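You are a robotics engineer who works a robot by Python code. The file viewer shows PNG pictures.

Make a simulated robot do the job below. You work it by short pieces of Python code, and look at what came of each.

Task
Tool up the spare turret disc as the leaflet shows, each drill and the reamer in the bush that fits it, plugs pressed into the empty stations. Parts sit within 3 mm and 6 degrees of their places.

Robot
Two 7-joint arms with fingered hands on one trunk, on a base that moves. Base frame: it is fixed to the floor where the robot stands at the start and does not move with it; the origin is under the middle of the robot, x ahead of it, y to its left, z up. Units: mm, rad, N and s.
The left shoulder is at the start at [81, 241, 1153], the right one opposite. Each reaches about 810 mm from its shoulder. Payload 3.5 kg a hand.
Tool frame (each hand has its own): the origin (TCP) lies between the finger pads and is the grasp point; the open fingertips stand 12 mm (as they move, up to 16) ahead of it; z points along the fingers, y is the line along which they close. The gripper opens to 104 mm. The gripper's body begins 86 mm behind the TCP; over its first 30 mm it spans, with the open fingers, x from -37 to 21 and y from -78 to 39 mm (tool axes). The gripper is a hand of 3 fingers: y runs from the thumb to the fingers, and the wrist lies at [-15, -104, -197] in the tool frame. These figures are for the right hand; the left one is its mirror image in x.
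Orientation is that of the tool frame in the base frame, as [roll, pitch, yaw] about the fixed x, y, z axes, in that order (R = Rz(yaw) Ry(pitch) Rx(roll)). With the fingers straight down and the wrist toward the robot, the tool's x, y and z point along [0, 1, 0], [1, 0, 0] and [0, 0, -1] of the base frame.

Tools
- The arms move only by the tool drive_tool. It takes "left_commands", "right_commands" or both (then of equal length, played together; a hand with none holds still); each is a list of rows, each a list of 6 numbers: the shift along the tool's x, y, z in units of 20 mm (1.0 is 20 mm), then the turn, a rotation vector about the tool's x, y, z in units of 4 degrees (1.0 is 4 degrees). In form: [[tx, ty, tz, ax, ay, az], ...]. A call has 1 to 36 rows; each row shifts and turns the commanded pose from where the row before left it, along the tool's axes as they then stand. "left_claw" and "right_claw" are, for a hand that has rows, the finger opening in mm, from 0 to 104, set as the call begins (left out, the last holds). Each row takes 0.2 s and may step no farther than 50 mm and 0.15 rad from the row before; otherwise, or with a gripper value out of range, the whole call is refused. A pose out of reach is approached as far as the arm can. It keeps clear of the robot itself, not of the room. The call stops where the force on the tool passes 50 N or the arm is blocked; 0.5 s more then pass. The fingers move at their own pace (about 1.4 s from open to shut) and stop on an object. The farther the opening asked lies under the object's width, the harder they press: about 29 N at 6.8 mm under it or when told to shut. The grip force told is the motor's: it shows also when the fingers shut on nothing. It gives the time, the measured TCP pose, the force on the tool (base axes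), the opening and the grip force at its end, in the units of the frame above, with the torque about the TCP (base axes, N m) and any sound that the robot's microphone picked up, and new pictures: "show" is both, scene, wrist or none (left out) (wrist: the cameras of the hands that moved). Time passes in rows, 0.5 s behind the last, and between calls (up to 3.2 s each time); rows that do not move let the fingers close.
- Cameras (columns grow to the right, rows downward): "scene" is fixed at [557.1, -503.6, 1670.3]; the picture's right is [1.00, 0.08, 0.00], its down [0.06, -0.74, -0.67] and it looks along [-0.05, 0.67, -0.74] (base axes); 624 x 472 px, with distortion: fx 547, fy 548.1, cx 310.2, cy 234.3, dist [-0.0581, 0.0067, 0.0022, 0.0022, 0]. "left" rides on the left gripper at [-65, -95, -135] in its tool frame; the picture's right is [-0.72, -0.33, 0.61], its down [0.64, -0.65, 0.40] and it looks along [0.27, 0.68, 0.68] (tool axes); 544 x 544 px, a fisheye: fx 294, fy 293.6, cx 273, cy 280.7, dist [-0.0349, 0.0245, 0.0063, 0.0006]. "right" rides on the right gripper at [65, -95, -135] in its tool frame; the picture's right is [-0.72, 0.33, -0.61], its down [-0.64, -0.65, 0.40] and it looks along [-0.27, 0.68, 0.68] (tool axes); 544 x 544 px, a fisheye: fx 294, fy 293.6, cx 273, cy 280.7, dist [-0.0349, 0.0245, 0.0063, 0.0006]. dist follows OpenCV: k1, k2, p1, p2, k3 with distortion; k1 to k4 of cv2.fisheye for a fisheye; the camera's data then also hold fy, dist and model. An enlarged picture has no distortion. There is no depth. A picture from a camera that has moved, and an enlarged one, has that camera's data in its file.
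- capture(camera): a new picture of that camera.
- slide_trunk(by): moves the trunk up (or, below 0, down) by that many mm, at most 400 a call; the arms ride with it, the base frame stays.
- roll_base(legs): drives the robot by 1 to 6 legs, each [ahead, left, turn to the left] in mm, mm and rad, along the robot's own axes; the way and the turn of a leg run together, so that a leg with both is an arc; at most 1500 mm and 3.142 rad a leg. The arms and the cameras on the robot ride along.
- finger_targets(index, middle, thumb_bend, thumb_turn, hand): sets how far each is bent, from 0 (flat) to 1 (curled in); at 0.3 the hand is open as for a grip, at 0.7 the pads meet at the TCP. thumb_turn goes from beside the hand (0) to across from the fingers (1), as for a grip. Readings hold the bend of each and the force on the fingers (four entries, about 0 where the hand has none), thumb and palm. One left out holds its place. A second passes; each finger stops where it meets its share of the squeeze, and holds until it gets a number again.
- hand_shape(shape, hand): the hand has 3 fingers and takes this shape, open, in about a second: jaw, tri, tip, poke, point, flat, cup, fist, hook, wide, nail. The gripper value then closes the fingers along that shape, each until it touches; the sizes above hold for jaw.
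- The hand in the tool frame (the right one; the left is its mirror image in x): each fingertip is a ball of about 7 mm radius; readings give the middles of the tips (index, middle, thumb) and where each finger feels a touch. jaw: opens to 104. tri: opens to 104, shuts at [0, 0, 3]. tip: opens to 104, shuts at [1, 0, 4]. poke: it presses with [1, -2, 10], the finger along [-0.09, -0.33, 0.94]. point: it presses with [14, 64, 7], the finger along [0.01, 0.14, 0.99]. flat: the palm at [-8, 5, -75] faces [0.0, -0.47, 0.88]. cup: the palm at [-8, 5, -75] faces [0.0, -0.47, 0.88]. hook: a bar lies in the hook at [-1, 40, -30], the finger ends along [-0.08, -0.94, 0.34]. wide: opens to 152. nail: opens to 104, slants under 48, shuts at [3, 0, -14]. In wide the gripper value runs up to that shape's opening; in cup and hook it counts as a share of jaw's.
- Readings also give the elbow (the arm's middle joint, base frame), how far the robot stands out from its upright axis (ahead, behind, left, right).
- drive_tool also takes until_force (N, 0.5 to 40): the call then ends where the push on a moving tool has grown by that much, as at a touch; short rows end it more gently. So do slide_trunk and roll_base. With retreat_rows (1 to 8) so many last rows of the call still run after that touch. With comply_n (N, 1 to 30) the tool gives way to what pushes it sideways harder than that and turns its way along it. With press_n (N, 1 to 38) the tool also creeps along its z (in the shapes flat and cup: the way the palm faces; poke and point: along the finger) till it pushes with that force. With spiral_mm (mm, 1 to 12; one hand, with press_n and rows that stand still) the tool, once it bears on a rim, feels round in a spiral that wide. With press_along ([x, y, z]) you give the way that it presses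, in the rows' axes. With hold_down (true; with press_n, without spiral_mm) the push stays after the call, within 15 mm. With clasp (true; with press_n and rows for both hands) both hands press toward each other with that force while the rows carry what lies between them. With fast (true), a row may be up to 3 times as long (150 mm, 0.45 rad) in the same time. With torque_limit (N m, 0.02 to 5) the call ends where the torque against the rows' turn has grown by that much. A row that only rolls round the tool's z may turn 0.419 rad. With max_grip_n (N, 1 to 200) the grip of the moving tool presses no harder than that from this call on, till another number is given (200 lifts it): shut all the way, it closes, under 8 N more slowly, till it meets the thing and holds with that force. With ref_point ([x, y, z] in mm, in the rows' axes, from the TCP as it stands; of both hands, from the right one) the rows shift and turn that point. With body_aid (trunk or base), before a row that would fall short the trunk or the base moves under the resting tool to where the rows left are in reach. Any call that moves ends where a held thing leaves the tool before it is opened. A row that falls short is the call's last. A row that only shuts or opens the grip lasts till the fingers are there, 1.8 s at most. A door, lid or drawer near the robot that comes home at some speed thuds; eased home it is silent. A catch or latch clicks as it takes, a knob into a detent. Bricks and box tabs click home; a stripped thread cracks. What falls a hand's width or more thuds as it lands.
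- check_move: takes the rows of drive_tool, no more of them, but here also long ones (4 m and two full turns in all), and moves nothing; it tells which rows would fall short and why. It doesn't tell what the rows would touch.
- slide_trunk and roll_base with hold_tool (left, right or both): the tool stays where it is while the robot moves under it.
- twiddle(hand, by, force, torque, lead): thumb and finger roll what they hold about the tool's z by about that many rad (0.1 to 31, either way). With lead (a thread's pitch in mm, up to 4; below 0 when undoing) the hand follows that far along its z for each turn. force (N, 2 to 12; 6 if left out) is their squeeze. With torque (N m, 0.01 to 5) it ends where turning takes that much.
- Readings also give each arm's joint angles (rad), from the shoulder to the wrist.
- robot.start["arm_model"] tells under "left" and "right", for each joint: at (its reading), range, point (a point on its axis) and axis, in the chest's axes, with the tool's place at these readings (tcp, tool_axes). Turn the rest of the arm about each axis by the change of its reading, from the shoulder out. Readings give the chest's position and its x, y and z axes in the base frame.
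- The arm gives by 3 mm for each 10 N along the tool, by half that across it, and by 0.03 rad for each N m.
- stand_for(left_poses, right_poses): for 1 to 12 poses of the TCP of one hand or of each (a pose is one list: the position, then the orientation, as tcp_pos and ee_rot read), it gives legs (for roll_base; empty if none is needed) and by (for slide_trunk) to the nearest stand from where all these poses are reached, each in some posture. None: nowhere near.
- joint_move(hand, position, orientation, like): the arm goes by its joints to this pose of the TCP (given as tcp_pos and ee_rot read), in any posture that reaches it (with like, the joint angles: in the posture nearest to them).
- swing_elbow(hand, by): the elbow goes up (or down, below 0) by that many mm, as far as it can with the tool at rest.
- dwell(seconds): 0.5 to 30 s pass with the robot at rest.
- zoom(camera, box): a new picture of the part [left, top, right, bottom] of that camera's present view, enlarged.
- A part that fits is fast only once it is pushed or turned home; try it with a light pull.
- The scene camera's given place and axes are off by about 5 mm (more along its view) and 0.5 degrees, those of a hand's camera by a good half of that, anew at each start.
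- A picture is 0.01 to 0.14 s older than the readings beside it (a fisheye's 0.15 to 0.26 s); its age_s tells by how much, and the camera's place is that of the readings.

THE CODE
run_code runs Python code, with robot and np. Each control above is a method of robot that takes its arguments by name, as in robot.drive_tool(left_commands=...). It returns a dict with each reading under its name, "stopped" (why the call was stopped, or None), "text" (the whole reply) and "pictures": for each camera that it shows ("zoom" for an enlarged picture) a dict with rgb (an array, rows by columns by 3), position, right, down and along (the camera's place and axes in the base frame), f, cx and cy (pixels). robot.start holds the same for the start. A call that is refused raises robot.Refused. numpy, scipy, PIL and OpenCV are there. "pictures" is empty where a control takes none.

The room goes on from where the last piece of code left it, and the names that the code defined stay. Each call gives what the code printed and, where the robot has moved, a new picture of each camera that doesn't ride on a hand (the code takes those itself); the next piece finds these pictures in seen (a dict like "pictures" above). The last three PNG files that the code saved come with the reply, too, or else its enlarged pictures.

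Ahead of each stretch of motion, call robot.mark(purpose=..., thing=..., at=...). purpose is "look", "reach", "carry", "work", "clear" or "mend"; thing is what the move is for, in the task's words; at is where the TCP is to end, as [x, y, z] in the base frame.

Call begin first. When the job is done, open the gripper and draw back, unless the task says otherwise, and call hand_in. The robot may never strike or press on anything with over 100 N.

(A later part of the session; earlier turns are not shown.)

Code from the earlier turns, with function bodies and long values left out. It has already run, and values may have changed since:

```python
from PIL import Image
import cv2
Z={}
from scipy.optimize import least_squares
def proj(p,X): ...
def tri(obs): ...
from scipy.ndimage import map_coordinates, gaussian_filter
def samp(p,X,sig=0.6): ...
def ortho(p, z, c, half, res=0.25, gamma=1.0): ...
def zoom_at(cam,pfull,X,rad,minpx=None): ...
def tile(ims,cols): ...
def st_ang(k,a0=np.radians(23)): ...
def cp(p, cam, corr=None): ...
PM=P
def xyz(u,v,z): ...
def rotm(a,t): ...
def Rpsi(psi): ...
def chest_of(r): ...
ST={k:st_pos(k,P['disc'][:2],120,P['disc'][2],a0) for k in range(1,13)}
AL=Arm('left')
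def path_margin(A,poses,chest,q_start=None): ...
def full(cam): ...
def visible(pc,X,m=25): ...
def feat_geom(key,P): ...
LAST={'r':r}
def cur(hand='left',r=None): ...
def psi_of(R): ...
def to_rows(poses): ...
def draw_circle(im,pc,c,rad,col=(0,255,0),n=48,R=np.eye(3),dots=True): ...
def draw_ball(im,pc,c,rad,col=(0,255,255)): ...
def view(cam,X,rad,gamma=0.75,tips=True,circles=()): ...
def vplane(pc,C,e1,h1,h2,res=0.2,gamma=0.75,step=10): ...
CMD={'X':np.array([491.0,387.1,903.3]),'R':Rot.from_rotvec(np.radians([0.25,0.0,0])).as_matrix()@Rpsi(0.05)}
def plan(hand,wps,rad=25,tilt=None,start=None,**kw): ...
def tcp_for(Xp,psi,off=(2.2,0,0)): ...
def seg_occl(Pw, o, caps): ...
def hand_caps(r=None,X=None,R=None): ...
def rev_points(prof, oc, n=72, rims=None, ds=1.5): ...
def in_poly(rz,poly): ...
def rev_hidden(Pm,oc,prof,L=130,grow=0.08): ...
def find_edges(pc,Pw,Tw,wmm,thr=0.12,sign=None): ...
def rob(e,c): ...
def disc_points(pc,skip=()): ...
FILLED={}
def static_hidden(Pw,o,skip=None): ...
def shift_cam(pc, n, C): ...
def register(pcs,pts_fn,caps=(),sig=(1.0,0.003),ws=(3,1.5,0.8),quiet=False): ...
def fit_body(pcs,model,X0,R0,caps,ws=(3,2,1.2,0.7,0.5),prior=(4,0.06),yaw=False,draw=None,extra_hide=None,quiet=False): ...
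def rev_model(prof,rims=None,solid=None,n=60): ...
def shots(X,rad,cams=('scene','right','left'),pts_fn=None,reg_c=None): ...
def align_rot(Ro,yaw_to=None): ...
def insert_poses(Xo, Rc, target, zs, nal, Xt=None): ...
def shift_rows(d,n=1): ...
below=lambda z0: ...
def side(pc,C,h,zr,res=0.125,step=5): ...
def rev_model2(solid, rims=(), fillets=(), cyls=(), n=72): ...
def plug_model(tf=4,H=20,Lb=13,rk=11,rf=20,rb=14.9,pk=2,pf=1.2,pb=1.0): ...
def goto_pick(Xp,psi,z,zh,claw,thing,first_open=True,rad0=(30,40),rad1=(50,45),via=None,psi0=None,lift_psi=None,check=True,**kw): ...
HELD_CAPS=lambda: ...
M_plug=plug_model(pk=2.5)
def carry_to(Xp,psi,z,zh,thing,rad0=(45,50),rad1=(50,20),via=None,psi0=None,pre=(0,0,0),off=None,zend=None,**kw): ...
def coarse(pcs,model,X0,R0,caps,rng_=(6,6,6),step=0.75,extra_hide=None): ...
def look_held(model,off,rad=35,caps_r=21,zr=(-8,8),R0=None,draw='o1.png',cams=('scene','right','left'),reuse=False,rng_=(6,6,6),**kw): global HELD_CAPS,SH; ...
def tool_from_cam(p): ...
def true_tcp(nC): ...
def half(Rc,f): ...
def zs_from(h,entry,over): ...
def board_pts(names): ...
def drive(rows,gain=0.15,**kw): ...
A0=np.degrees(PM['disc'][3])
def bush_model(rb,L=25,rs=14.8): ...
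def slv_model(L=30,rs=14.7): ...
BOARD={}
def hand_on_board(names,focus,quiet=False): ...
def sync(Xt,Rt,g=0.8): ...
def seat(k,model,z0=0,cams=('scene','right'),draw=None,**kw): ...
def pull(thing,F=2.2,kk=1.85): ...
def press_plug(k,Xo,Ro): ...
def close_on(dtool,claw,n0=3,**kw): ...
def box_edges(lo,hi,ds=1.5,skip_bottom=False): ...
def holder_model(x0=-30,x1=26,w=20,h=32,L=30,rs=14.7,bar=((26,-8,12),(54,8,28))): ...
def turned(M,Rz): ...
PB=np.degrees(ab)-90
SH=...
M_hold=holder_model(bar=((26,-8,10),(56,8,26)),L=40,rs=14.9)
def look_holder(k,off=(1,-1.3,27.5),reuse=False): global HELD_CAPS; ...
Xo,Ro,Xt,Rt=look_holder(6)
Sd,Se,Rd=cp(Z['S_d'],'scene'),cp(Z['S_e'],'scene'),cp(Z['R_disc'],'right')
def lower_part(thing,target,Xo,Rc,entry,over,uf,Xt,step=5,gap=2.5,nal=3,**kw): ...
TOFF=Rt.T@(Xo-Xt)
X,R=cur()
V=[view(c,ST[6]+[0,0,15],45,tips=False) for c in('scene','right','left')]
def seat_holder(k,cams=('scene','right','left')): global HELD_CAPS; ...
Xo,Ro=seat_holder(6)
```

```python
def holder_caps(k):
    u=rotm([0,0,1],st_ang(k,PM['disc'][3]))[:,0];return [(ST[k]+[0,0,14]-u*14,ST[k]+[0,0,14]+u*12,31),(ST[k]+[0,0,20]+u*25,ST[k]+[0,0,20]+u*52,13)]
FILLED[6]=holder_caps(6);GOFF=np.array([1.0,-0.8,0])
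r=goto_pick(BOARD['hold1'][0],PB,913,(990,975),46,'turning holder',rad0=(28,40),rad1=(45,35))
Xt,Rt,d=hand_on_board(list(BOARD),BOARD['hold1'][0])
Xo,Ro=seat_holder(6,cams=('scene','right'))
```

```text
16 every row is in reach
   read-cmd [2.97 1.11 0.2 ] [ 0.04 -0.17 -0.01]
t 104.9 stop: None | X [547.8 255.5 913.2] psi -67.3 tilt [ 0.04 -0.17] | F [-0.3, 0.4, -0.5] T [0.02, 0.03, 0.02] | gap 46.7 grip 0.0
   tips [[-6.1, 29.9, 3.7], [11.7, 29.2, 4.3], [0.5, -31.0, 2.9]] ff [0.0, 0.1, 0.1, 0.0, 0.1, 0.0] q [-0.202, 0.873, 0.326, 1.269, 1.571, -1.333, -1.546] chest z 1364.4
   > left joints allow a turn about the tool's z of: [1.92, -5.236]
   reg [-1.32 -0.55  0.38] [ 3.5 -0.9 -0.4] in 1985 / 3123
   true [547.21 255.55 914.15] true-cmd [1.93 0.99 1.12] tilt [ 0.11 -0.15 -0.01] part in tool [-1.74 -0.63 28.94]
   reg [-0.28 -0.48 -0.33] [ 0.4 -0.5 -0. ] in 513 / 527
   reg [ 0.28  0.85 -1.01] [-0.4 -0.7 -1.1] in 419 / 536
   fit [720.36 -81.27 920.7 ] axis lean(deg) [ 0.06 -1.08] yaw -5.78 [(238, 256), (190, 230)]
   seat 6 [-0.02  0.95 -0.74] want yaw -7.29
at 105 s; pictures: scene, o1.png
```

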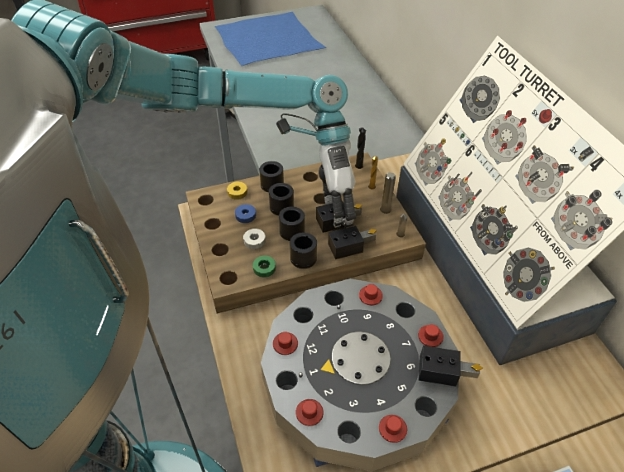

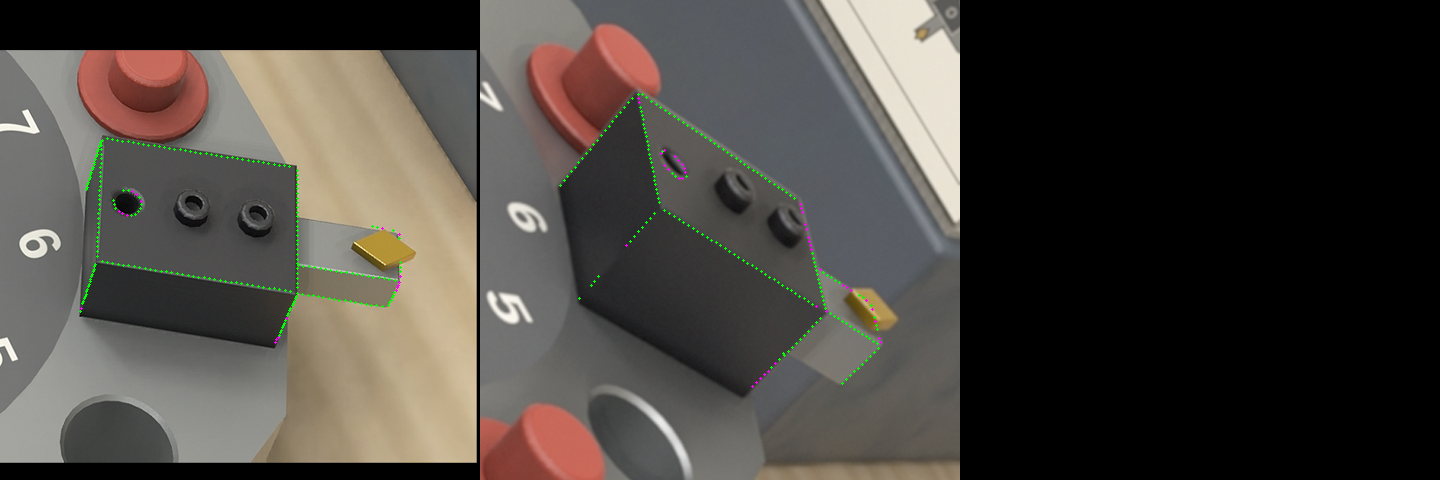

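```python
sync(Xt,Rt)
r=close_on(d-[-0.8,-1.2,26.8],28);BOARD.pop('hold1')
if r['left_grip_force']>10 and r['left_finger_gap']>30:
    r=carry_to(ST[10],A0,1001,(1018,1018),'turning holder',rad0=(55,50),rad1=(50,17),zend=948,off=(-0.8,-1.3,0))
    Xo,Ro,Xt,Rt=look_holder(10,off=(-0.8,-1.3,28))
```

```text
read-cmd [1.62 1.14 1.32] [-0.02 -0.07 -0.01]
t 106.2 stop: None | X [547.8 255.6 913.1] psi -67.3 tilt [ 0.04 -0.17] | F [-0.4, -0.2, -0.4] T [-0.01, 0.02, 0.0] | gap 33.1 grip 26.1
   tips [[-4.9, 25.2, 3.7], [11.0, 25.8, 4.2], [-0.4, -25.0, 3.1]] ff [17.6, 10.3, 0.1, 0.0, 27.4, 0.0] q [-0.202, 0.871, 0.326, 1.267, 1.569, -1.332, -1.55] chest z 1364.4
   > left_mean force: [0.03, -0.44, 0.28]
   > left_touch: [[-4.9, 22.0, 3.9], [11.2, 20.6, 4.1], [-0.1, -19.4, 3.4]]
   > right_mean force: [-0.3, 0.15, 0.21]
   > left joints allow a turn about the tool's z of: [1.92, -5.236]
17 every row is in reach
   read-cmd [-1.32  0.85  1.6 ] [-0.01  0.03 -0.29]
t 110.2 stop: None | X [ 554.6   45.8 1002.6] psi 22.4 tilt [-0.01  0.03] | F [-0.2, 0.3, -7.9] T [0.01, 0.01, -0.02] | gap 33.1 grip 20.7
   tips [[-4.9, 25.2, 3.7], [11.0, 25.8, 4.2], [-0.6, -26.2, 2.8]] ff [12.3, 6.7, 0.0, 0.0, 18.9, 0.0] q [-0.14, 0.33, -0.049, 2.349, -0.127, -1.67, 0.747] chest z 1364.2
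   > left_touch: [[-4.6, 20.6, 3.7], [10.9, 20.5, 3.5], [0.0, -21.5, 2.5]]
   > left joints allow a turn about the tool's z of: [4.712, -0.873]
   reg [-0.08 -0.56 -0.16] [ 0.4 -0.3  0.1] in 478 / 488
   reg [-0.13  0.99 -0.88] [ 0.1  0.  -2.8] in 372 / 476
   reg [1.01 0.81 0.46] [ 0.3  0.7 -0.6] in 459 / 472
   fit [553.52  44.86 973.27] axis lean(deg) [-0.43  0.45] yaw 111.89 [(135, 172), (227, 267), (139, 173)]
   in tool [-0.45 -1.34 29.33]
   want yaw 112.71 bottom to hole [  1.21  -0.84 -11.84] true-cmd [-0.38  1.96 -1.12] part in tool [-1.32 -2.5  26.85]
at 110 s; pictures: scene, o1.png
```

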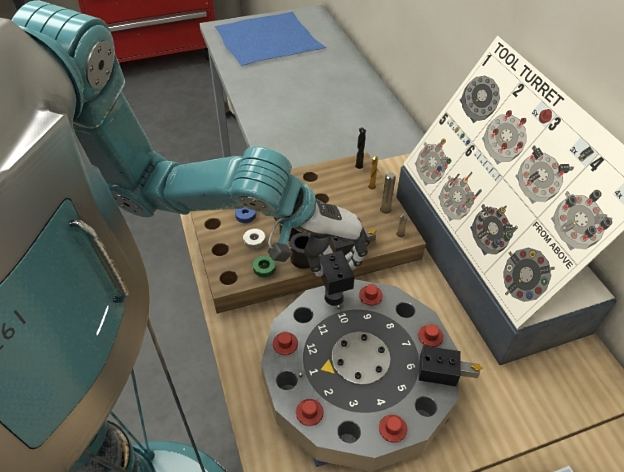

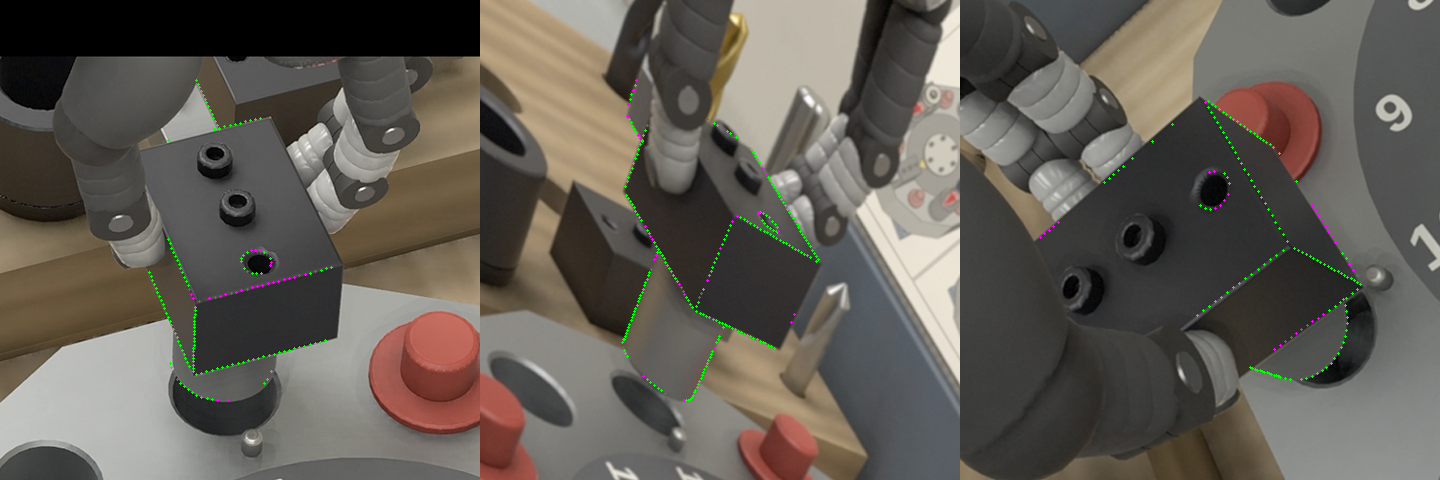

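```python
sync(Xt,Rt);TOFF=Rt.T@(Xo-Xt)
r=lower_part('turning holder',ST[10],Xo,align_rot(Ro,st_ang(10,PM['disc'][3])),40,7,17,Xt)
X,R=cur();print('left to go',X+R@TOFF-ST[10])
Xo,Ro=seat_holder(10)
```

```text
read-cmd [-1.   -1.22  7.59] [ 0.13 -0.17 -0.08]
t 114.2 stop: None | X [556.1  44.1 949.1] psi 23.3 tilt [0.57 0.28] | F [-2.9, 0.7, 4.4] T [-0.02, 0.04, 0.02] | gap 33.2 grip 22.3
   tips [[-6.2, 24.9, 4.3], [11.0, 25.1, 3.5], [-0.6, -26.2, 2.8]] ff [12.3, 7.6, 0.0, 0.0, 22.6, 0.1] q [-0.192, 0.3, -0.084, 2.201, -0.195, -1.494, 0.801] chest z 1365.2
   > left_mean force: [-3.48, 0.12, 4.7]
   > left_touch: [[-6.1, 20.2, 3.5], [11.1, 21.5, 4.2], [-0.2, -21.5, 2.4]]
   > right_mean force: [0.17, -0.13, 0.38]
   > left joints allow a turn about the tool's z of: [4.538, -0.873]
left to go [-0.84 -1.56  0.8 ]
   reg [-0.1  -0.48 -0.13] [ 0.3 -0.3  0.1] in 469 / 484
   reg [ 0.64  1.27 -0.61] [ 0.3  3.3 -2.3] in 373 / 494
   reg [ 1.06  0.27 -1.71] [0.2 1.6 0.9] in 313 / 338
   fit [555.32  43.66 921.53] axis lean(deg) [-0.41 -0.44] yaw 112.41 [(112, 147), (153, 169), (141, 165)]
   seat 10 [ 0.3  -0.06  0.09] want yaw 112.71
at 114 s; pictures: scene, o1.png
```

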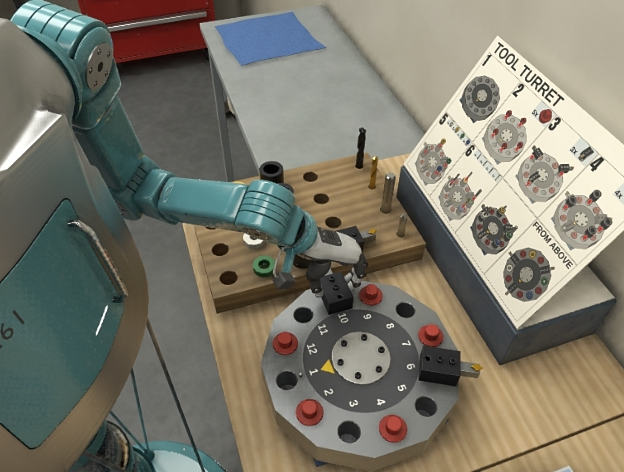

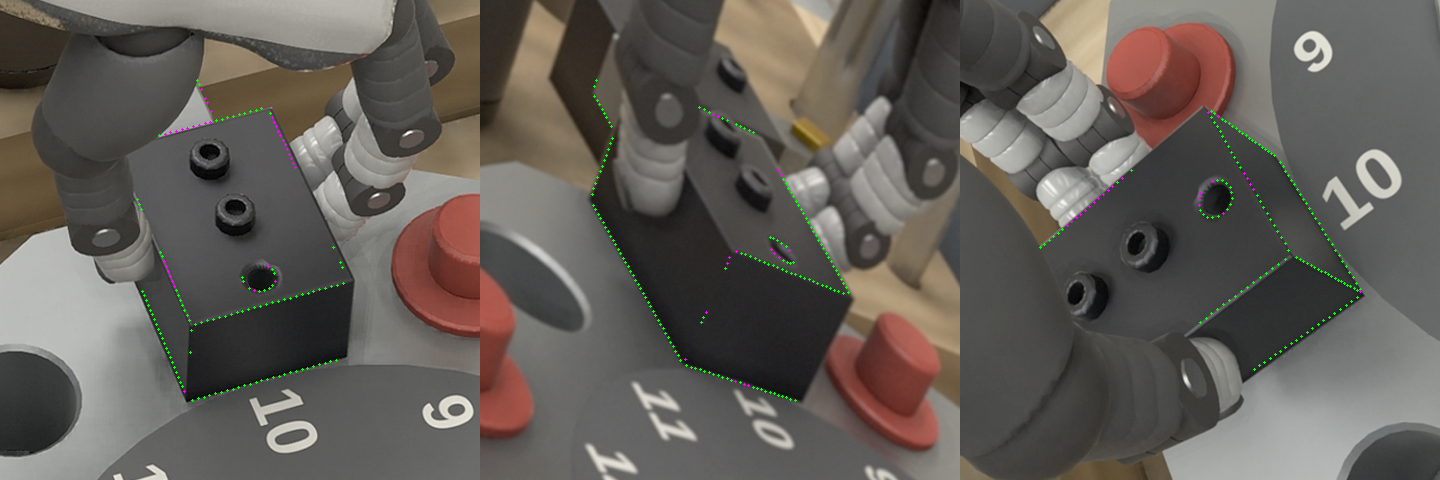

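```python
FILLED[10]=holder_caps(10);ch2=chest_of(LAST['r']);H0=BOARD['hold0'][0]
def seq_rows(wps,n):
    # coarse rows for check_move
    X,R=CMD['X'],CMD['R'];poses=[(X,R)];prev=np.r_[X,psi_of(R)]
    for (Xw,p),m in zip(wps,n):
        w=np.r_[Xw,p]
        for t in np.linspace(0,1,m+1)[1:]:q=prev+(w-prev)*t;poses.append((q[:3],Rpsi(q[3])))
        prev=w
    return poses
for p0,p1 in((PB+180,PB),(PB,PB-180)):
    X=CMD['X'];wps=[((X[0],X[1],985),23),(H0+[0,0,95],p0),(H0+[0,0,27],p0),(H0+[0,0,140],p0),(np.r_[ST[1][:2],1028],p1),(ST[1]+[0,0,22],p1)]
    poses=seq_rows(wps,[1,8,2,3,18,3]);print(p0,p1,path_margin(AL,poses,ch2)[0]);print(robot.check_move(left_commands=to_rows(poses))['text'])
    m,Q=path_margin(AL,poses,ch2)
    if Q is not None:print(Q[::4])
```

```text
112.7028231035582 -67.2971768964418 0.0007769959504293489
left hand would fall short: row 26, 27 (row 26: joint 4 at its end (1 is at the shoulder); short by 14.0 mm and 0.14 rad; another posture of the arm reaches the last pose; with body_aid the robot looks for a place from which the rows are in reach)
left fingertips at the last pose, as now bent (base frame): [[495.0, -140.0, 942.0], [510.0, -133.0, 942.0], [480.0, -90.0, 943.0]]
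[[-0.2  -0.01  0.1   2.18 -0.3  -1.38  0.49]
 [ 0.01 -0.17  0.25  2.17 -0.65 -1.63  0.71]
 [ 0.33 -0.18  0.51  1.85 -0.98 -1.81  1.16]
 [ 0.4  -0.16  0.61  1.67 -1.01 -1.78  1.35]
 [ 0.33 -0.23  0.47  2.03 -1.02 -1.84  0.92]
 [ 0.02 -0.19  0.22  2.34 -0.67 -1.75  0.57]
 [-0.12 -0.34  0.24  2.49 -0.31 -1.58 -0.08]
 [-0.11 -0.34  0.25  2.49  0.09 -1.72 -0.62]
 [ 0.01 -0.33  0.18  2.35  0.31 -2.   -1.03]]
-67.2971768964418 -247.29717689644178 0.2142757617274076
every row is in reach
left fingertips at the last pose, as now bent (base frame): [[486.0, -89.0, 942.0], [471.0, -96.0, 942.0], [501.0, -138.0, 943.0]]
[[-0.2  -0.01  0.1   2.18 -0.3  -1.38  0.49]
 [ 0.01 -0.13  0.66  2.21  0.29 -1.58 -0.58]
 [ 0.04  0.39  0.68  1.74  0.96 -1.77 -1.15]
 [ 0.08  0.47  0.62  1.52  1.02 -1.76 -1.41]
 [ 0.05  0.77  0.36  1.66  1.41 -1.79 -1.33]
 [ 0.36  0.99 -0.31  1.66  1.68 -1.77 -1.67]
 [ 0.99  0.96 -1.19  1.7   1.8  -1.76 -1.99]
 [ 1.37  0.67 -1.72  1.74  1.81 -1.75 -2.3 ]
 [ 1.52  0.32 -1.94  1.79  1.72 -1.77 -2.62]]
at 114 s; pictures: scene
```

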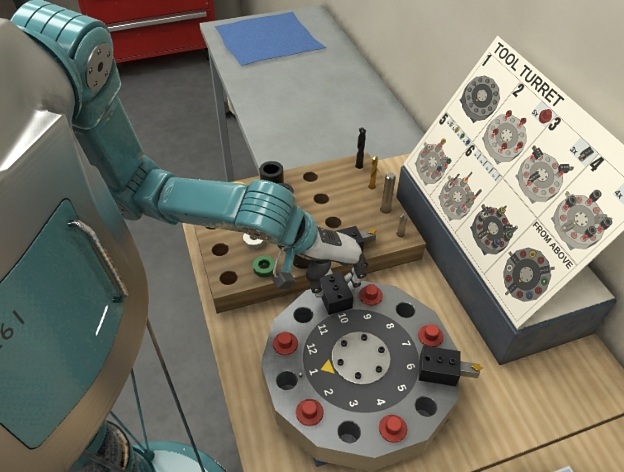

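```python
X=CMD['X'];p0,p1=PB+180,PB
wps=[((X[0],X[1],985),23),(H0+[0,0,95],p0),(H0+[0,0,27],p0),(H0+[0,0,125],p0),((635,40,1022),50),((585,-85,1018),-15),(np.r_[ST[1][:2],1005],p1),(ST[1]+[0,0,22],p1)]
poses=seq_rows(wps,[1,7,2,3,7,7,6,3]);m,Q=path_margin(AL,poses,ch2);print(m);print(Q[::3])
print(robot.check_move(left_commands=to_rows(poses))['text'])
```

```text
0.16359940582368537
[[-0.2  -0.01  0.1   2.18 -0.3  -1.38  0.49]
 [-0.03 -0.17  0.23  2.21 -0.59 -1.59  0.61]
 [ 0.2  -0.15  0.37  1.97 -0.86 -1.79  1.05]
 [ 0.39 -0.17  0.62  1.66 -1.01 -1.77  1.36]
 [ 0.45 -0.2   0.65  1.74 -1.09 -1.79  1.26]
 [ 0.4  -0.23  0.47  1.89 -1.05 -1.81  1.02]
 [ 0.29 -0.2   0.24  1.97 -0.86 -1.76  0.82]
 [ 0.22 -0.21  0.12  2.05 -0.66 -1.65  0.53]
 [ 0.1  -0.19  0.05  2.18 -0.39 -1.59  0.2 ]
 [ 0.05 -0.19  0.02  2.22 -0.11 -1.59 -0.16]
 [-0.03 -0.19  0.08  2.29  0.19 -1.68 -0.58]
 [-0.06 -0.13  0.07  2.3   0.46 -1.83 -0.87]
 [-0.14 -0.21  0.14  2.15  0.41 -1.66 -1.07]]
every row is in reach
left fingertips at the last pose, as now bent (base frame): [[494.0, -140.0, 941.0], [510.0, -134.0, 941.0], [480.0, -91.0, 942.0]]
at 114 s; pictures: scene
```

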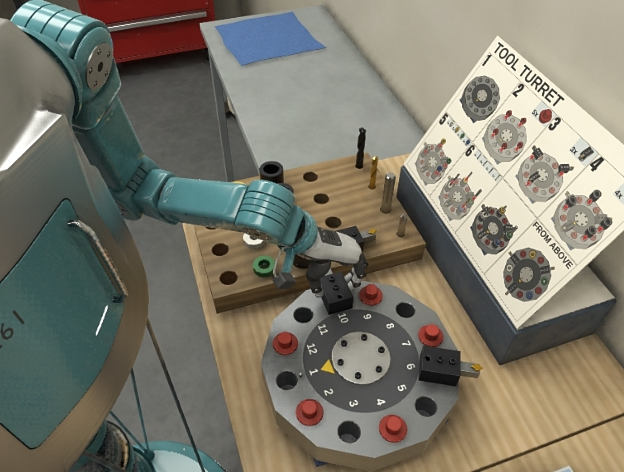

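```python
GOFF=np.array([3.0,-1.2,0])
r=goto_pick(H0,PB+180,912,(995,990),50,'turning holder',rad0=(22,30),rad1=(35,45))
Xt,Rt,d=hand_on_board(list(BOARD),H0)
V=[view(c,H0+[0,0,22],50,tips=False) for c in('scene','left')]
Image.fromarray(tile([v[1] for v in V]+[full('left')['rgb']],3)).save('o1.png')
```

```text
18 every row is in reach
   read-cmd [ 2.06 -1.56  0.1 ] [-0.16  0.3  -0.15]
t 119.9 stop: None | X [577.6 189.8 912.1] psi 112.6 tilt [-0.16  0.3 ] | F [0.3, -0.1, 0.3] T [-0.05, -0.02, 0.04] | gap 49.9 grip 0.1
   tips [[-6.3, 32.2, 4.5], [11.5, 31.9, 4.5], [-0.1, -32.6, 3.4]] ff [0.0, 0.0, 0.0, 0.0, 0.0, 0.0] q [0.291, -0.005, 0.435, 1.553, -0.777, -1.841, 1.566] chest z 1364.6
   > left joints allow a turn about the tool's z of: [5.236, -1.92]
   reg [ 0.28  1.71 -0.2 ] [8.4 5.5 2.5] in 475 / 729
   true [573.74 191.71 912.25] true-cmd [-2.11  0.58  0.24] tilt [0.45 0.42 0.05] part in tool [ 1.35 -2.48 27.03]
at 120 s; pictures: scene, o1.png
```

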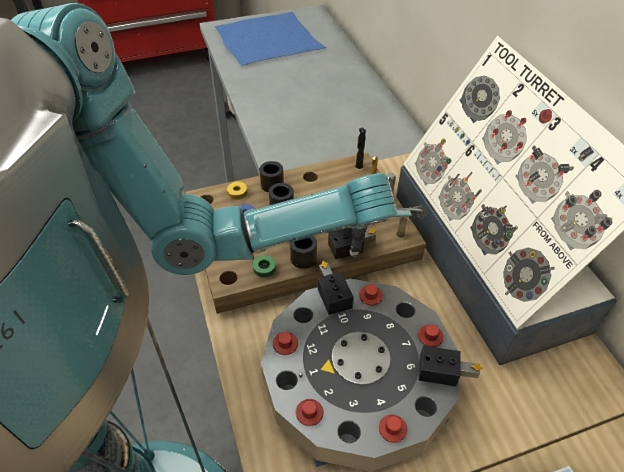

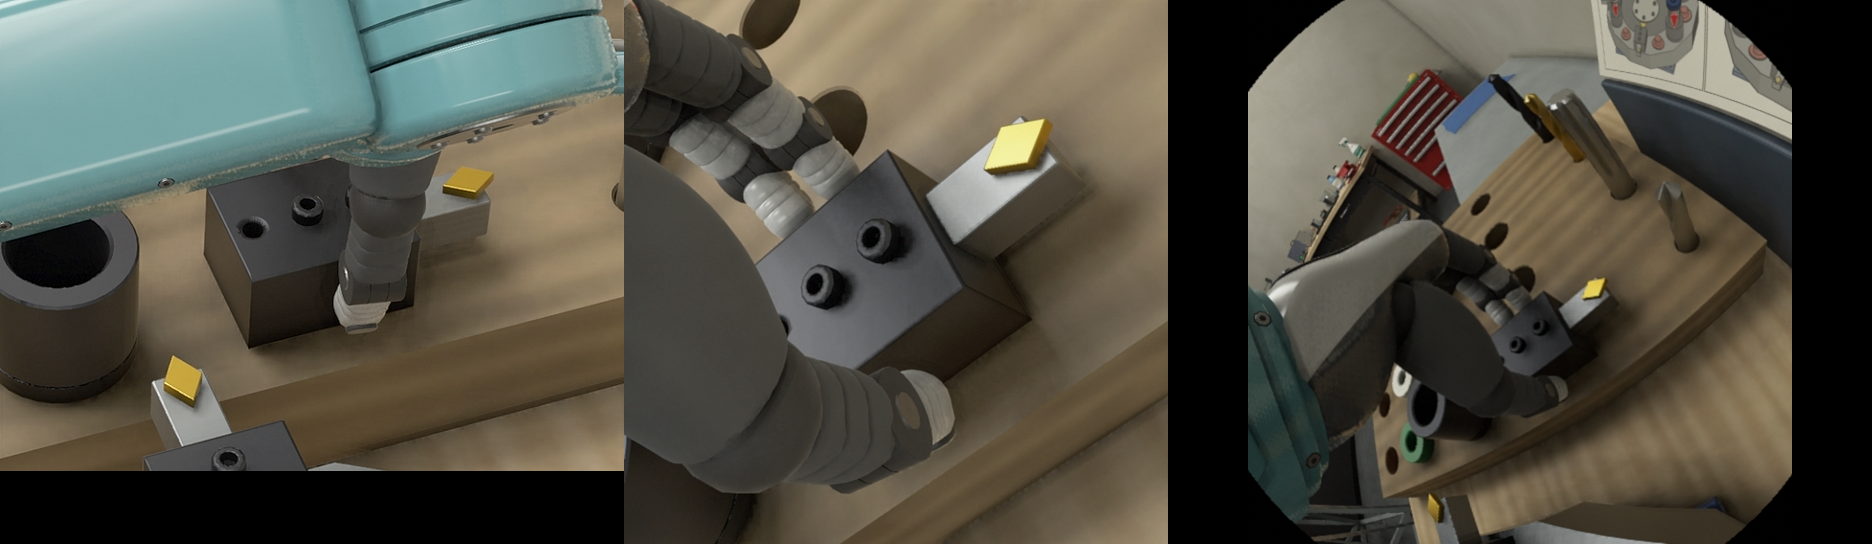

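```python
pl=cp(full('left'),'left');nL=(np.r_[0.28,1.71,-0.2,.0084,.0055,.0025],np.array(pl['position']))
TL={i:shift_cam(cp(zoom_at('left',pl,xyz(343,72*i,925),45,minpx=[70,70]),'left'),*nL) for i in range(3)}
sync(Xt,Rt,0.6)
r=close_on(d-[2.2,-1.6,26.8],28);BOARD.pop('hold0')
if r['left_grip_force']>10 and r['left_finger_gap']>30:
    r=carry_to(ST[1],PB,1001,(1024,1016),'turning holder',rad0=(60,45),rad1=(35,15),zend=948,off=(2.5,-1.8,0),via=[((635,40,1024),50),((590,-85,1020),-15)],psi0=PB+180)
    Xo,Ro,Xt,Rt=look_holder(1,off=(2.5,-1.5,28))
```

```text
read-cmd [ 0.79 -3.19  0.68] [-0.32 -0.06 -0.21]
t 121.2 stop: None | X [576.5 187.8 912.6] psi 112.5 tilt [-0.12  0.2 ] | F [0.5, 0.4, -0.1] T [0.0, -0.03, -0.01] | gap 33.5 grip 27.7
   tips [[-5.6, 24.8, 3.8], [10.3, 24.8, 3.7], [0.1, -25.7, 3.3]] ff [17.2, 9.9, 0.0, 0.0, 27.2, 0.0] q [0.293, -0.005, 0.435, 1.553, -0.777, -1.84, 1.566] chest z 1364.6
   > left_mean force: [-0.22, 0.04, 0.05]
   > left_touch: [[-5.4, 21.2, 4.1], [10.3, 21.0, 3.2], [0.6, -21.6, 2.4]]
   > right_mean force: [0.06, -0.06, 0.07]
   > left joints allow a turn about the tool's z of: [5.236, -1.92]
29 every row is in reach
   read-cmd [-0.24 -1.47  1.2 ] [ 0.03 -0.3   0.33]
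t 127.3 stop: None | X [ 488.8 -117.4 1002.2] psi -67.0 tilt [ 0.03 -0.3 ] | F [-0.5, -0.6, -8.6] T [0.0, 0.0, -0.04] | gap 32.6 grip 21.2
   tips [[-6.4, 25.0, 4.2], [10.3, 24.8, 3.7], [0.9, -25.6, 3.0]] ff [12.2, 7.2, 0.0, 0.0, 19.4, 0.0] q [0.03, 0.565, -0.358, 2.309, 0.742, -1.381, -0.243] chest z 1364.1
   > left_touch: [[-6.3, 20.4, 3.8], [11.8, 21.5, 4.0], [1.3, -23.0, 2.9]]
   > left joints allow a turn about the tool's z of: [3.84, -1.396]
   reg [-0.09 -0.36  0.  ] [ 0.2 -0.2 -0.1] in 327 / 338
   reg [-0.09 -1.05  0.42] [-2.9 -1.3  1.9] in 177 / 225
   reg [ 1.36  0.32 -0.19] [-0.4  1.4  7.7] in 20 / 37
   fit [ 489.72 -114.65  976.35] axis lean(deg) [-0.62 -0.15] yaw -157.31 [(149, 185), (146, 244), (48, 70)]
   in tool [ 1.79 -2.21 25.86]
   want yaw -157.29 bottom to hole [  0.5    1.24 -14.91] true-cmd [ 1.3   1.12 -0.63] part in tool [-0.36 -0.63 24.2 ]
at 127 s; pictures: scene, o1.png
```

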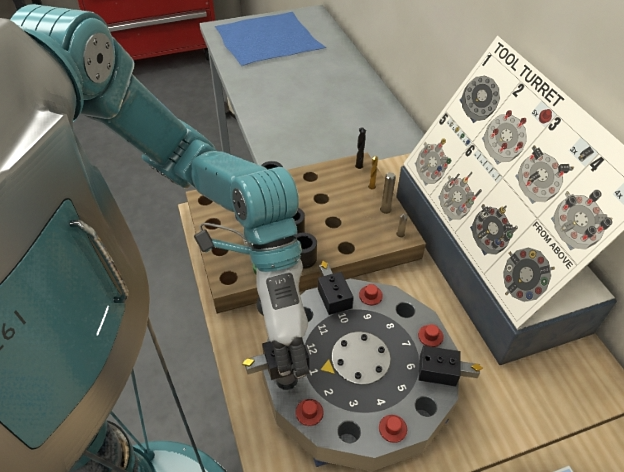

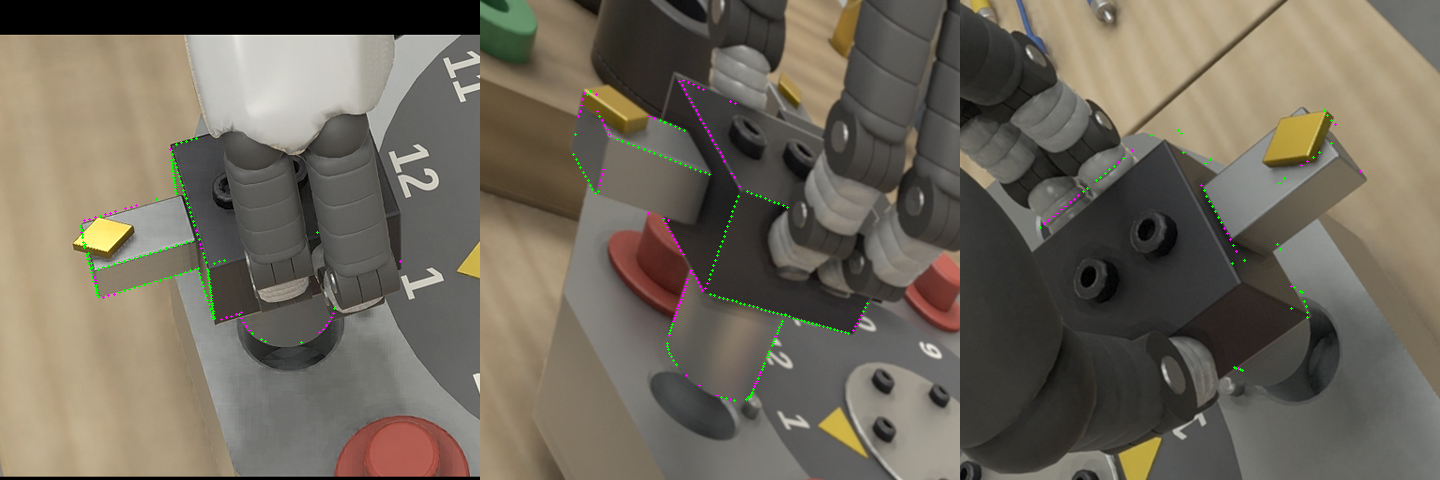

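```python
PLACED={k:(ST[k]+[0,0,-0.1],M_plug) for k in(2,4,7,9,12)}
ps=cp(full('scene'),'scene');pzd=cp(zoom_at('scene',ps,PM['disc'][:3],150),'scene');n,C=register([pzd],lambda pc:disc_points(pc,skip=FILLED.keys()),hand_caps()+[(Xo-[0,0,30],Xo+[0,0,20],38)],sig=(0.3,0.0005));pzd=shift_cam(pzd,n,C)
for k in(3,4,5,8,7):
    a=st_ang(k,PM['disc'][3]);u=np.array([np.cos(a),np.sin(a),0]);v=np.array([-u[1],u[0],0]);rs=np.arange(144,158,0.1)
    I=np.sqrt(samp(pzd,PM['disc'][:3]+rs[None,:,None]*u+np.linspace(-30,30,40)[:,None,None]*v)).mean(0);g=np.linalg.norm(np.gradient(I,axis=0),axis=-1)
    print(k,[(round(float(rs[i]),1),round(float(g[i]),2)) for i in range(1,len(g)-1) if g[i]>g[i-1] and g[i]>=g[i+1] and g[i]>0.06])
```

```text
reg [-0.14 -0.37 -0.03] [ 0.1 -0.4 -0.1] in 288 / 299
3 [(149.8, 0.4), (150.1, 0.38)]
4 [(149.9, 0.43)]
5 [(149.9, 0.35), (154.8, 0.14)]
8 [(149.3, 0.17)]
7 [(149.5, 0.21)]
at 127 s; pictures: 590_zoom.png
```

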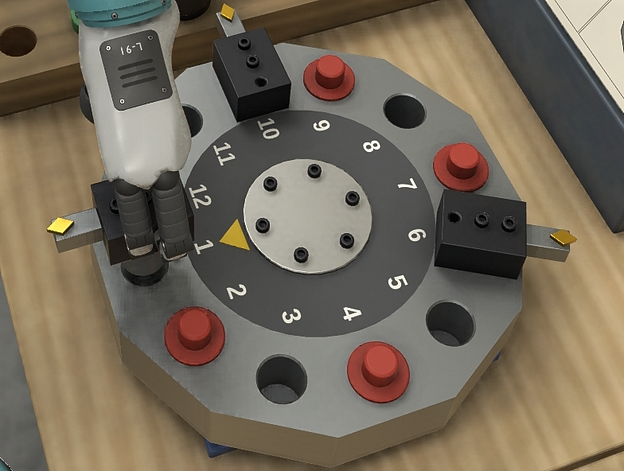

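```python
def ray_box(Pw,o,c,R,lo,hi):
    a=(Pw-c)@R;d=(o-Pw)@R;d=np.where(np.abs(d)<1e-9,1e-9,d);t1=(np.array(lo)-a)/d;t2=(np.array(hi)-a)/d
    tn=np.maximum(np.minimum(t1,t2).max(1),0);tf=np.minimum(np.maximum(t1,t2).min(1),1);return tf>tn
def ray_cyl(Pw,o,c,R,r_,z0,z1):
    a=(Pw-c)@R;d=(o-Pw)@R;A=(d[:,:2]**2).sum(1)+1e-12;B_=(a[:,:2]*d[:,:2]).sum(1);Cc=(a[:,:2]**2).sum(1)-r_*r_;D=B_*B_-A*Cc;s=np.sqrt(np.maximum(D,0))
    dz=np.where(np.abs(d[:,2])<1e-9,1e-9,d[:,2]);t1=(z0-a[:,2])/dz;t2=(z1-a[:,2])/dz
    tn=np.maximum.reduce([(-B_-s)/A,np.minimum(t1,t2),0*A]);tf=np.minimum.reduce([(-B_+s)/A,np.maximum(t1,t2),0*A+1]);return (D>0)&(tf>tn)
I3=np.eye(3)
def sol_plug(X,R=I3,m=1):return [('c',X,R,20+m,-m,4+m),('c',X,R,11+m,0,20+m)]
def sol_holder(X,R,m=1):return [('b',X,R,(-30-m,-20-m,-m),(26+m,20+m,32+m)),('b',X,R,(26,-8-m,10-m),(60+m,8+m,30+m)),('b',X,R,(-10,-5,30),(20,5,37)),('c',X,R,15+m,-40-m,0)]
def sol_slv(X,R=I3,m=1):return [('c',X,R,25+m,-m,45+m),('c',X,R,15+m,-40-m,0)]
def sol_bush(X,R=I3,m=1):return [('c',X,R,21+m,-m,12+m),('c',X,R,15+m,-36-m,0)]
def occl(Pw,o,sol):
    h=np.zeros(len(Pw),bool)
    for s in sol:h|=ray_box(Pw,o,*s[1:]) if s[0]=='b' else ray_cyl(Pw,o,*s[1:])
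    return h
SOL={k:sol_plug(ST[k]) for k in(2,4,7,9,12)}
for k in(6,10):SOL[k]=sol_holder(ST[k],rotm([0,0,1],st_ang(k,PM['disc'][3])))[:3]
HELD_SOL=[];SKIP=[None]
def static_hidden(Pw,o):
    return occl(Pw,o,[s for k in SOL if k!=SKIP[0] for s in SOL[k]])
# printed marks on the disc, from the first scene picture
S0=cp(Z['S_disc'],'scene');SOL_=SOL;SOL={};n,C=register([S0],lambda pc:disc_points(pc),sig=(0.3,0.0005));SOL=SOL_;S0=shift_cam(S0,n,C);Dc=PM['disc'][:3]
oi=ortho(S0,Dc[2],Dc,92,0.25).astype(np.float32).mean(-1);oi=np.sqrt(oi+4);gy=gaussian_filter(oi,1.5,order=(1,0));gx=gaussian_filter(oi,1.5,order=(0,1))
ed=cv2.Canny((gx*2000).astype(np.int16),(gy*2000).astype(np.int16),300,700,L2gradient=True);ii,jj=np.nonzero(ed)
TXP=np.c_[Dc[0]+92-ii*0.25,Dc[1]+92-jj*0.25,np.full(len(ii),Dc[2])];rad_=np.linalg.norm(TXP[:,:2]-Dc[:2],axis=1);TXT=np.c_[gx[ii,jj],-gy[ii,jj],0*ii];TXT/=np.linalg.norm(TXT,axis=1)[:,None]
m=(rad_>52)&(rad_<87);TXP,TXT=TXP[m][::7],TXT[m][::7];print(len(TXP))
def disc_all(pc):
    o=pc['position'];a,b=disc_points(pc,skip=SOL.keys());Pw=[a,TXP];Tw=[b,TXT]
    for k in range(1,13):
        an=st_ang(k,PM['disc'][3]);u=np.array([np.cos(an),np.sin(an),0]);v=np.array([-u[1],u[0],0]);s=np.arange(-36,37,4.)[:,None];Pw.append(Dc+149.8*u+s*v);Tw.append(np.tile(v,(len(s),1)))
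    Pw=np.concatenate(Pw);Tw=np.concatenate(Tw);m=~(static_hidden(Pw,o)|ray_cyl(Pw,o,Dc,I3,46,0.1,3.5));Pw=[Pw[m]];Tw=[Tw[m]]
    for k,(X0,M) in PLACED.items():
        Pm,Tm=M(o-X0);m=Pm[:,2]>-0.1;W=X0+Pm[m];Tm=Tm[m];h=occl(W,o,[s for j in SOL if j!=k for s in SOL[j]]);Pw.append(W[~h]);Tw.append(Tm[~h])
    Pw=np.concatenate(Pw);Tw=np.concatenate(Tw);m=~occl(Pw,o,HELD_SOL);return Pw[m],Tw[m]
def body_caps():
    X,R=cur();P_=lambda *a:X+R@np.array(a,float)
    return hand_caps()+[(P_(0,15,-100),P_(5,-50,-140),32),(P_(8,-70,-160),P_(15,-104,-197),45)]
def register(pcs,pts_fn,caps=(),sig=(1.0,0.003),ws=(3,1.5,0.8),quiet=False):
    C=np.array(pcs[0]['position']);n=np.zeros(6)
    for pc in pcs:
        if '_s' not in pc:pc['_s']=gaussian_filter(np.sqrt(pc['rgb'].astype(np.float32)+4),(0.7,0.7,0))
    Pw,Tw=pts_fn(pcs[0]);m=~seg_occl(Pw,C,caps)&((Pw-C)@np.array(pcs[0]['along'])>30);Pw,Tw=Pw[m],Tw[m]
    for w in ws:
        D=[]
        for pc in pcs:
            ok,q,nn,k,g=find_edges(shift_cam(pc,n,C),Pw,Tw,w,thr=0.15);D.append((pc,Pw[ok],q[ok],nn[ok],k[ok]))
        def e_(n):return np.concatenate([((proj(shift_cam(pc,n,C),p)-q)*nn).sum(1)/k for pc,p,q,nn,k in D if len(p)]+[np.zeros(0)])
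        s=least_squares(lambda n:np.r_[rob(e_(n),w/5),n[:3]/sig[0],n[3:]/sig[1]],n,x_scale=[1,1,1,.003,.003,.003]);n=s.x
    e=e_(n)
    if not quiet:print('   reg',n[:3],np.round(n[3:]*1000,1),'in',int((np.abs(e)<0.25).sum()),'/',len(e))
    return n,C
RCAM={}
def shots(X,rad,cams=('scene','right','left')):
    out={}
    for cam in cams:
        pf=cp(full(cam),cam);pz=cp(zoom_at(cam,pf,X,rad),cam)
        if cam=='left':
            regs=[pz];Xh=cur()[0]
            for k in range(1,13,1):
                if np.linalg.norm((ST[k]-X)[:2])<175 and visible(pf,ST[k],20):regs.append(cp(zoom_at(cam,pf,ST[k]+(Dc-ST[k])*0.15,45),cam))
            n,C=register(regs,disc_all,hand_caps(),sig=(1.0,0.003),ws=(4,2.5,1.5,0.8))
        else:
            regs=[cp(zoom_at(cam,pf,Dc,140),cam),pz]
            if cam=='right' and RCAM:
                for q in regs:q.update(RCAM)
            n,C=register(regs,disc_all,body_caps(),sig=(0.3,0.0005) if cam=='scene' else (0.7,0.002),ws=(3,1.5,0.8))
        out[cam]=shift_cam(pz,n,C);out[cam+'_n']=(n,C)
        if cam=='right':RCAM.update({k:out[cam][k] for k in('position','right','down','along')})
    return out
def look_held(model,off,solf,rad=35,zc=0,R0=None,draw='o1.png',cams=('scene','right','left'),reuse=False,rng_=(6,6,6),**kw):
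    global HELD_SOL,SH
    X,R=cur();X=0.5*(X+CMD['X']);X0=X+R@np.array(off,float);R0=np.eye(3) if R0 is None else R0;HELD_SOL=solf(X0,R0,m=4)
    if not reuse:SH=shots(X0+[0,0,zc],rad,cams=cams)
    pcs=[SH[c] for c in cams];X1=coarse(pcs,model,X0,R0,hand_caps(),rng_,extra_hide=kw.get('extra_hide'));kw.setdefault('ws',(2.5,2,1.5,1.0,0.7,0.5))
    Xo,Ro=fit_body(pcs,model,X1,R0,hand_caps(),draw=draw,**kw);HELD_SOL=[];return Xo,Ro
def look_holder(k,off=(1,-1.3,27.5),reuse=False):
    Xo,Ro=look_held(M_hold,off,sol_holder,rad=58,zc=-3,R0=rotm([0,0,1],st_ang(k,PM['disc'][3])),reuse=reuse,yaw=True,rng_=(5,5,5))
    Xt,Rt=true_tcp(SH['left_n']);print('   want yaw %.2f'%np.degrees(st_ang(k,PM['disc'][3])),'bottom to hole',ST[k]-(Xo-40*Ro[:,2]),'true-cmd',Xt-CMD['X'],'part in tool',Rt.T@(Xo-Xt))
    return Xo,Ro,Xt,Rt
Xo,Ro,Xt,Rt=look_holder(1,off=(2.5,-1.5,27))
```

```text
reg [-0.23 -0.47 -0.2 ] [ 0.3 -0.5 -0.1] in 696 / 718
529
   reg [-0.17 -0.62 -0.04] [ 0.5 -0.3 -0.2] in 1783 / 1942
   reg [ 0.48  0.15 -0.18] [-1.3  1.9 -1.1] in 1123 / 1667
   reg [-0.17 -2.25  4.64] [ 2.8 -4.1 -1. ] in 1084 / 1203
   fit [ 490.06 -115.72  977.39] axis lean(deg) [-0.28  0.11] yaw -157.62 [(171, 207), (235, 290), (88, 138)]
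   want yaw -157.29 bottom to hole [  0.4    2.49 -15.96] true-cmd [-0.02 -1.89  4.55] part in tool [ 1.75 -1.75 28.34]
at 127 s; pictures: o1.png
```

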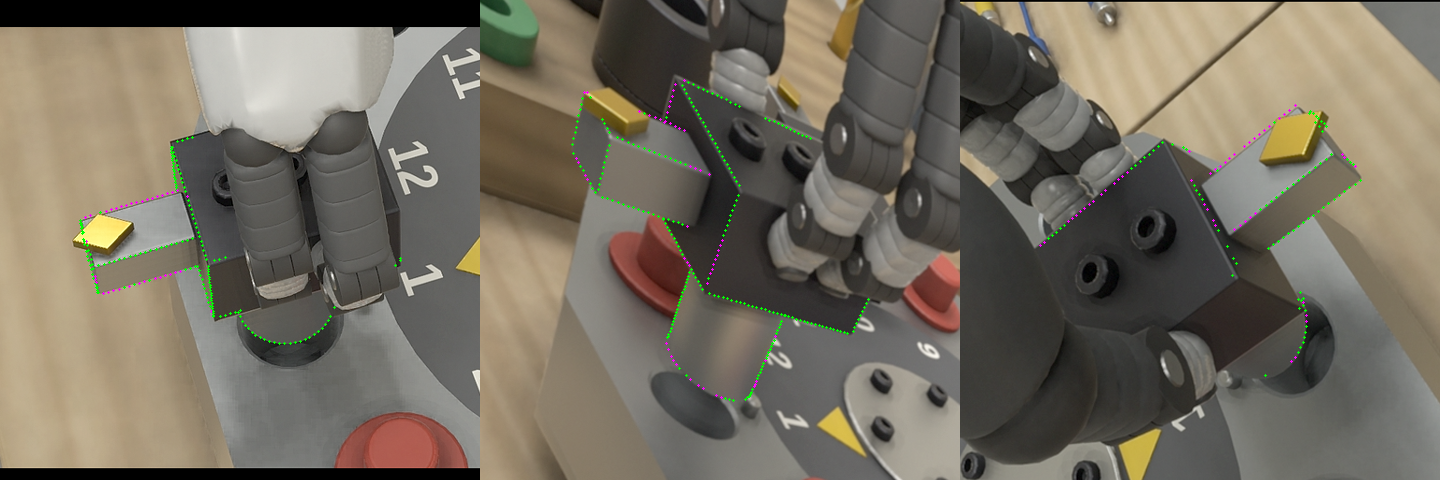

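```python
def seat_holder(k,cams=('scene','right','left')):
    global HELD_SOL
    X0=ST[k].copy();R0=rotm([0,0,1],st_ang(k,PM['disc'][3]));SOL[k]=sol_holder(X0,R0)[:3];S_=shots(X0+[0,0,12],50,cams=cams);SKIP[0]=k
    Xo,Ro=fit_body([S_[c] for c in cams],M_hold,X0,R0,hand_caps(),ws=(2.5,1.5,1,0.6,0.5),yaw=True,draw='o1.png',extra_hide=below(X0[2]-1.4));print('   seat',k,Xo-X0,'want yaw %.2f'%np.degrees(st_ang(k,PM['disc'][3])));SKIP[0]=None
    return Xo,Ro
sync(Xt,Rt);TOFF=Rt.T@(Xo-Xt)
r=lower_part('turning holder',ST[1],Xo,align_rot(Ro,st_ang(1,PM['disc'][3])),40,7,17,Xt)
X,R=cur();print('left to go',X+R@TOFF-ST[1])
Xo,Ro=seat_holder(1)
```

```text
read-cmd [ 1.67 -1.59  8.53] [-0.37 -0.07 -0.19]
t 131.4 stop: stopped in row 18 (left hand): the force on the tool changed by as much as was asked; the commanded pose now lies on the row's line, as far along as the tool got | X [ 491.4 -116.9  950.4] psi -66.9 tilt [-0.23  0.02] | F [-0.5, -1.3, -3.2] T [0.04, 0.0, 0.03] | gap 33.4 grip 26.0
   tips [[-6.4, 25.0, 4.2], [12.9, 25.0, 4.3], [-0.5, -25.7, 3.0]] ff [16.2, 8.5, 0.0, 0.0, 23.9, 0.1] q [-0.035, 0.56, -0.393, 2.166, 0.712, -1.211, -0.344] chest z 1364.1
   > left_touch: [[-6.7, 19.9, 4.1], [11.2, 20.4, 4.3], [-0.2, -21.1, 3.2]]
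   > left joints allow a turn about the tool's z of: [4.189, -1.047]
   > stopped in row 18 (left hand): the force on the tool changed by as much as was asked; the commanded pose now lies on the row's line, as far along as the tool got
left to go [ 1.66 -1.41  0.61]
   reg [-0.41 -0.71 -0.1 ] [ 0.6 -0.6 -0.2] in 1659 / 1818
   reg [-0.27  0.02  0.24] [-0.4  0.3 -0.5] in 930 / 1420
   reg [ 0.13 -1.56  1.21] [ 3.7  4.5 -1.9] in 664 / 698
   fit [ 491.04 -113.27  921.54] axis lean(deg) [ 0.63 -1.3 ] yaw -156.77 [(130, 183), (159, 208), (144, 203)]
   seat 1 [0.39 0.04 0.1 ] want yaw -157.29
at 131 s; pictures: scene, o1.png
```

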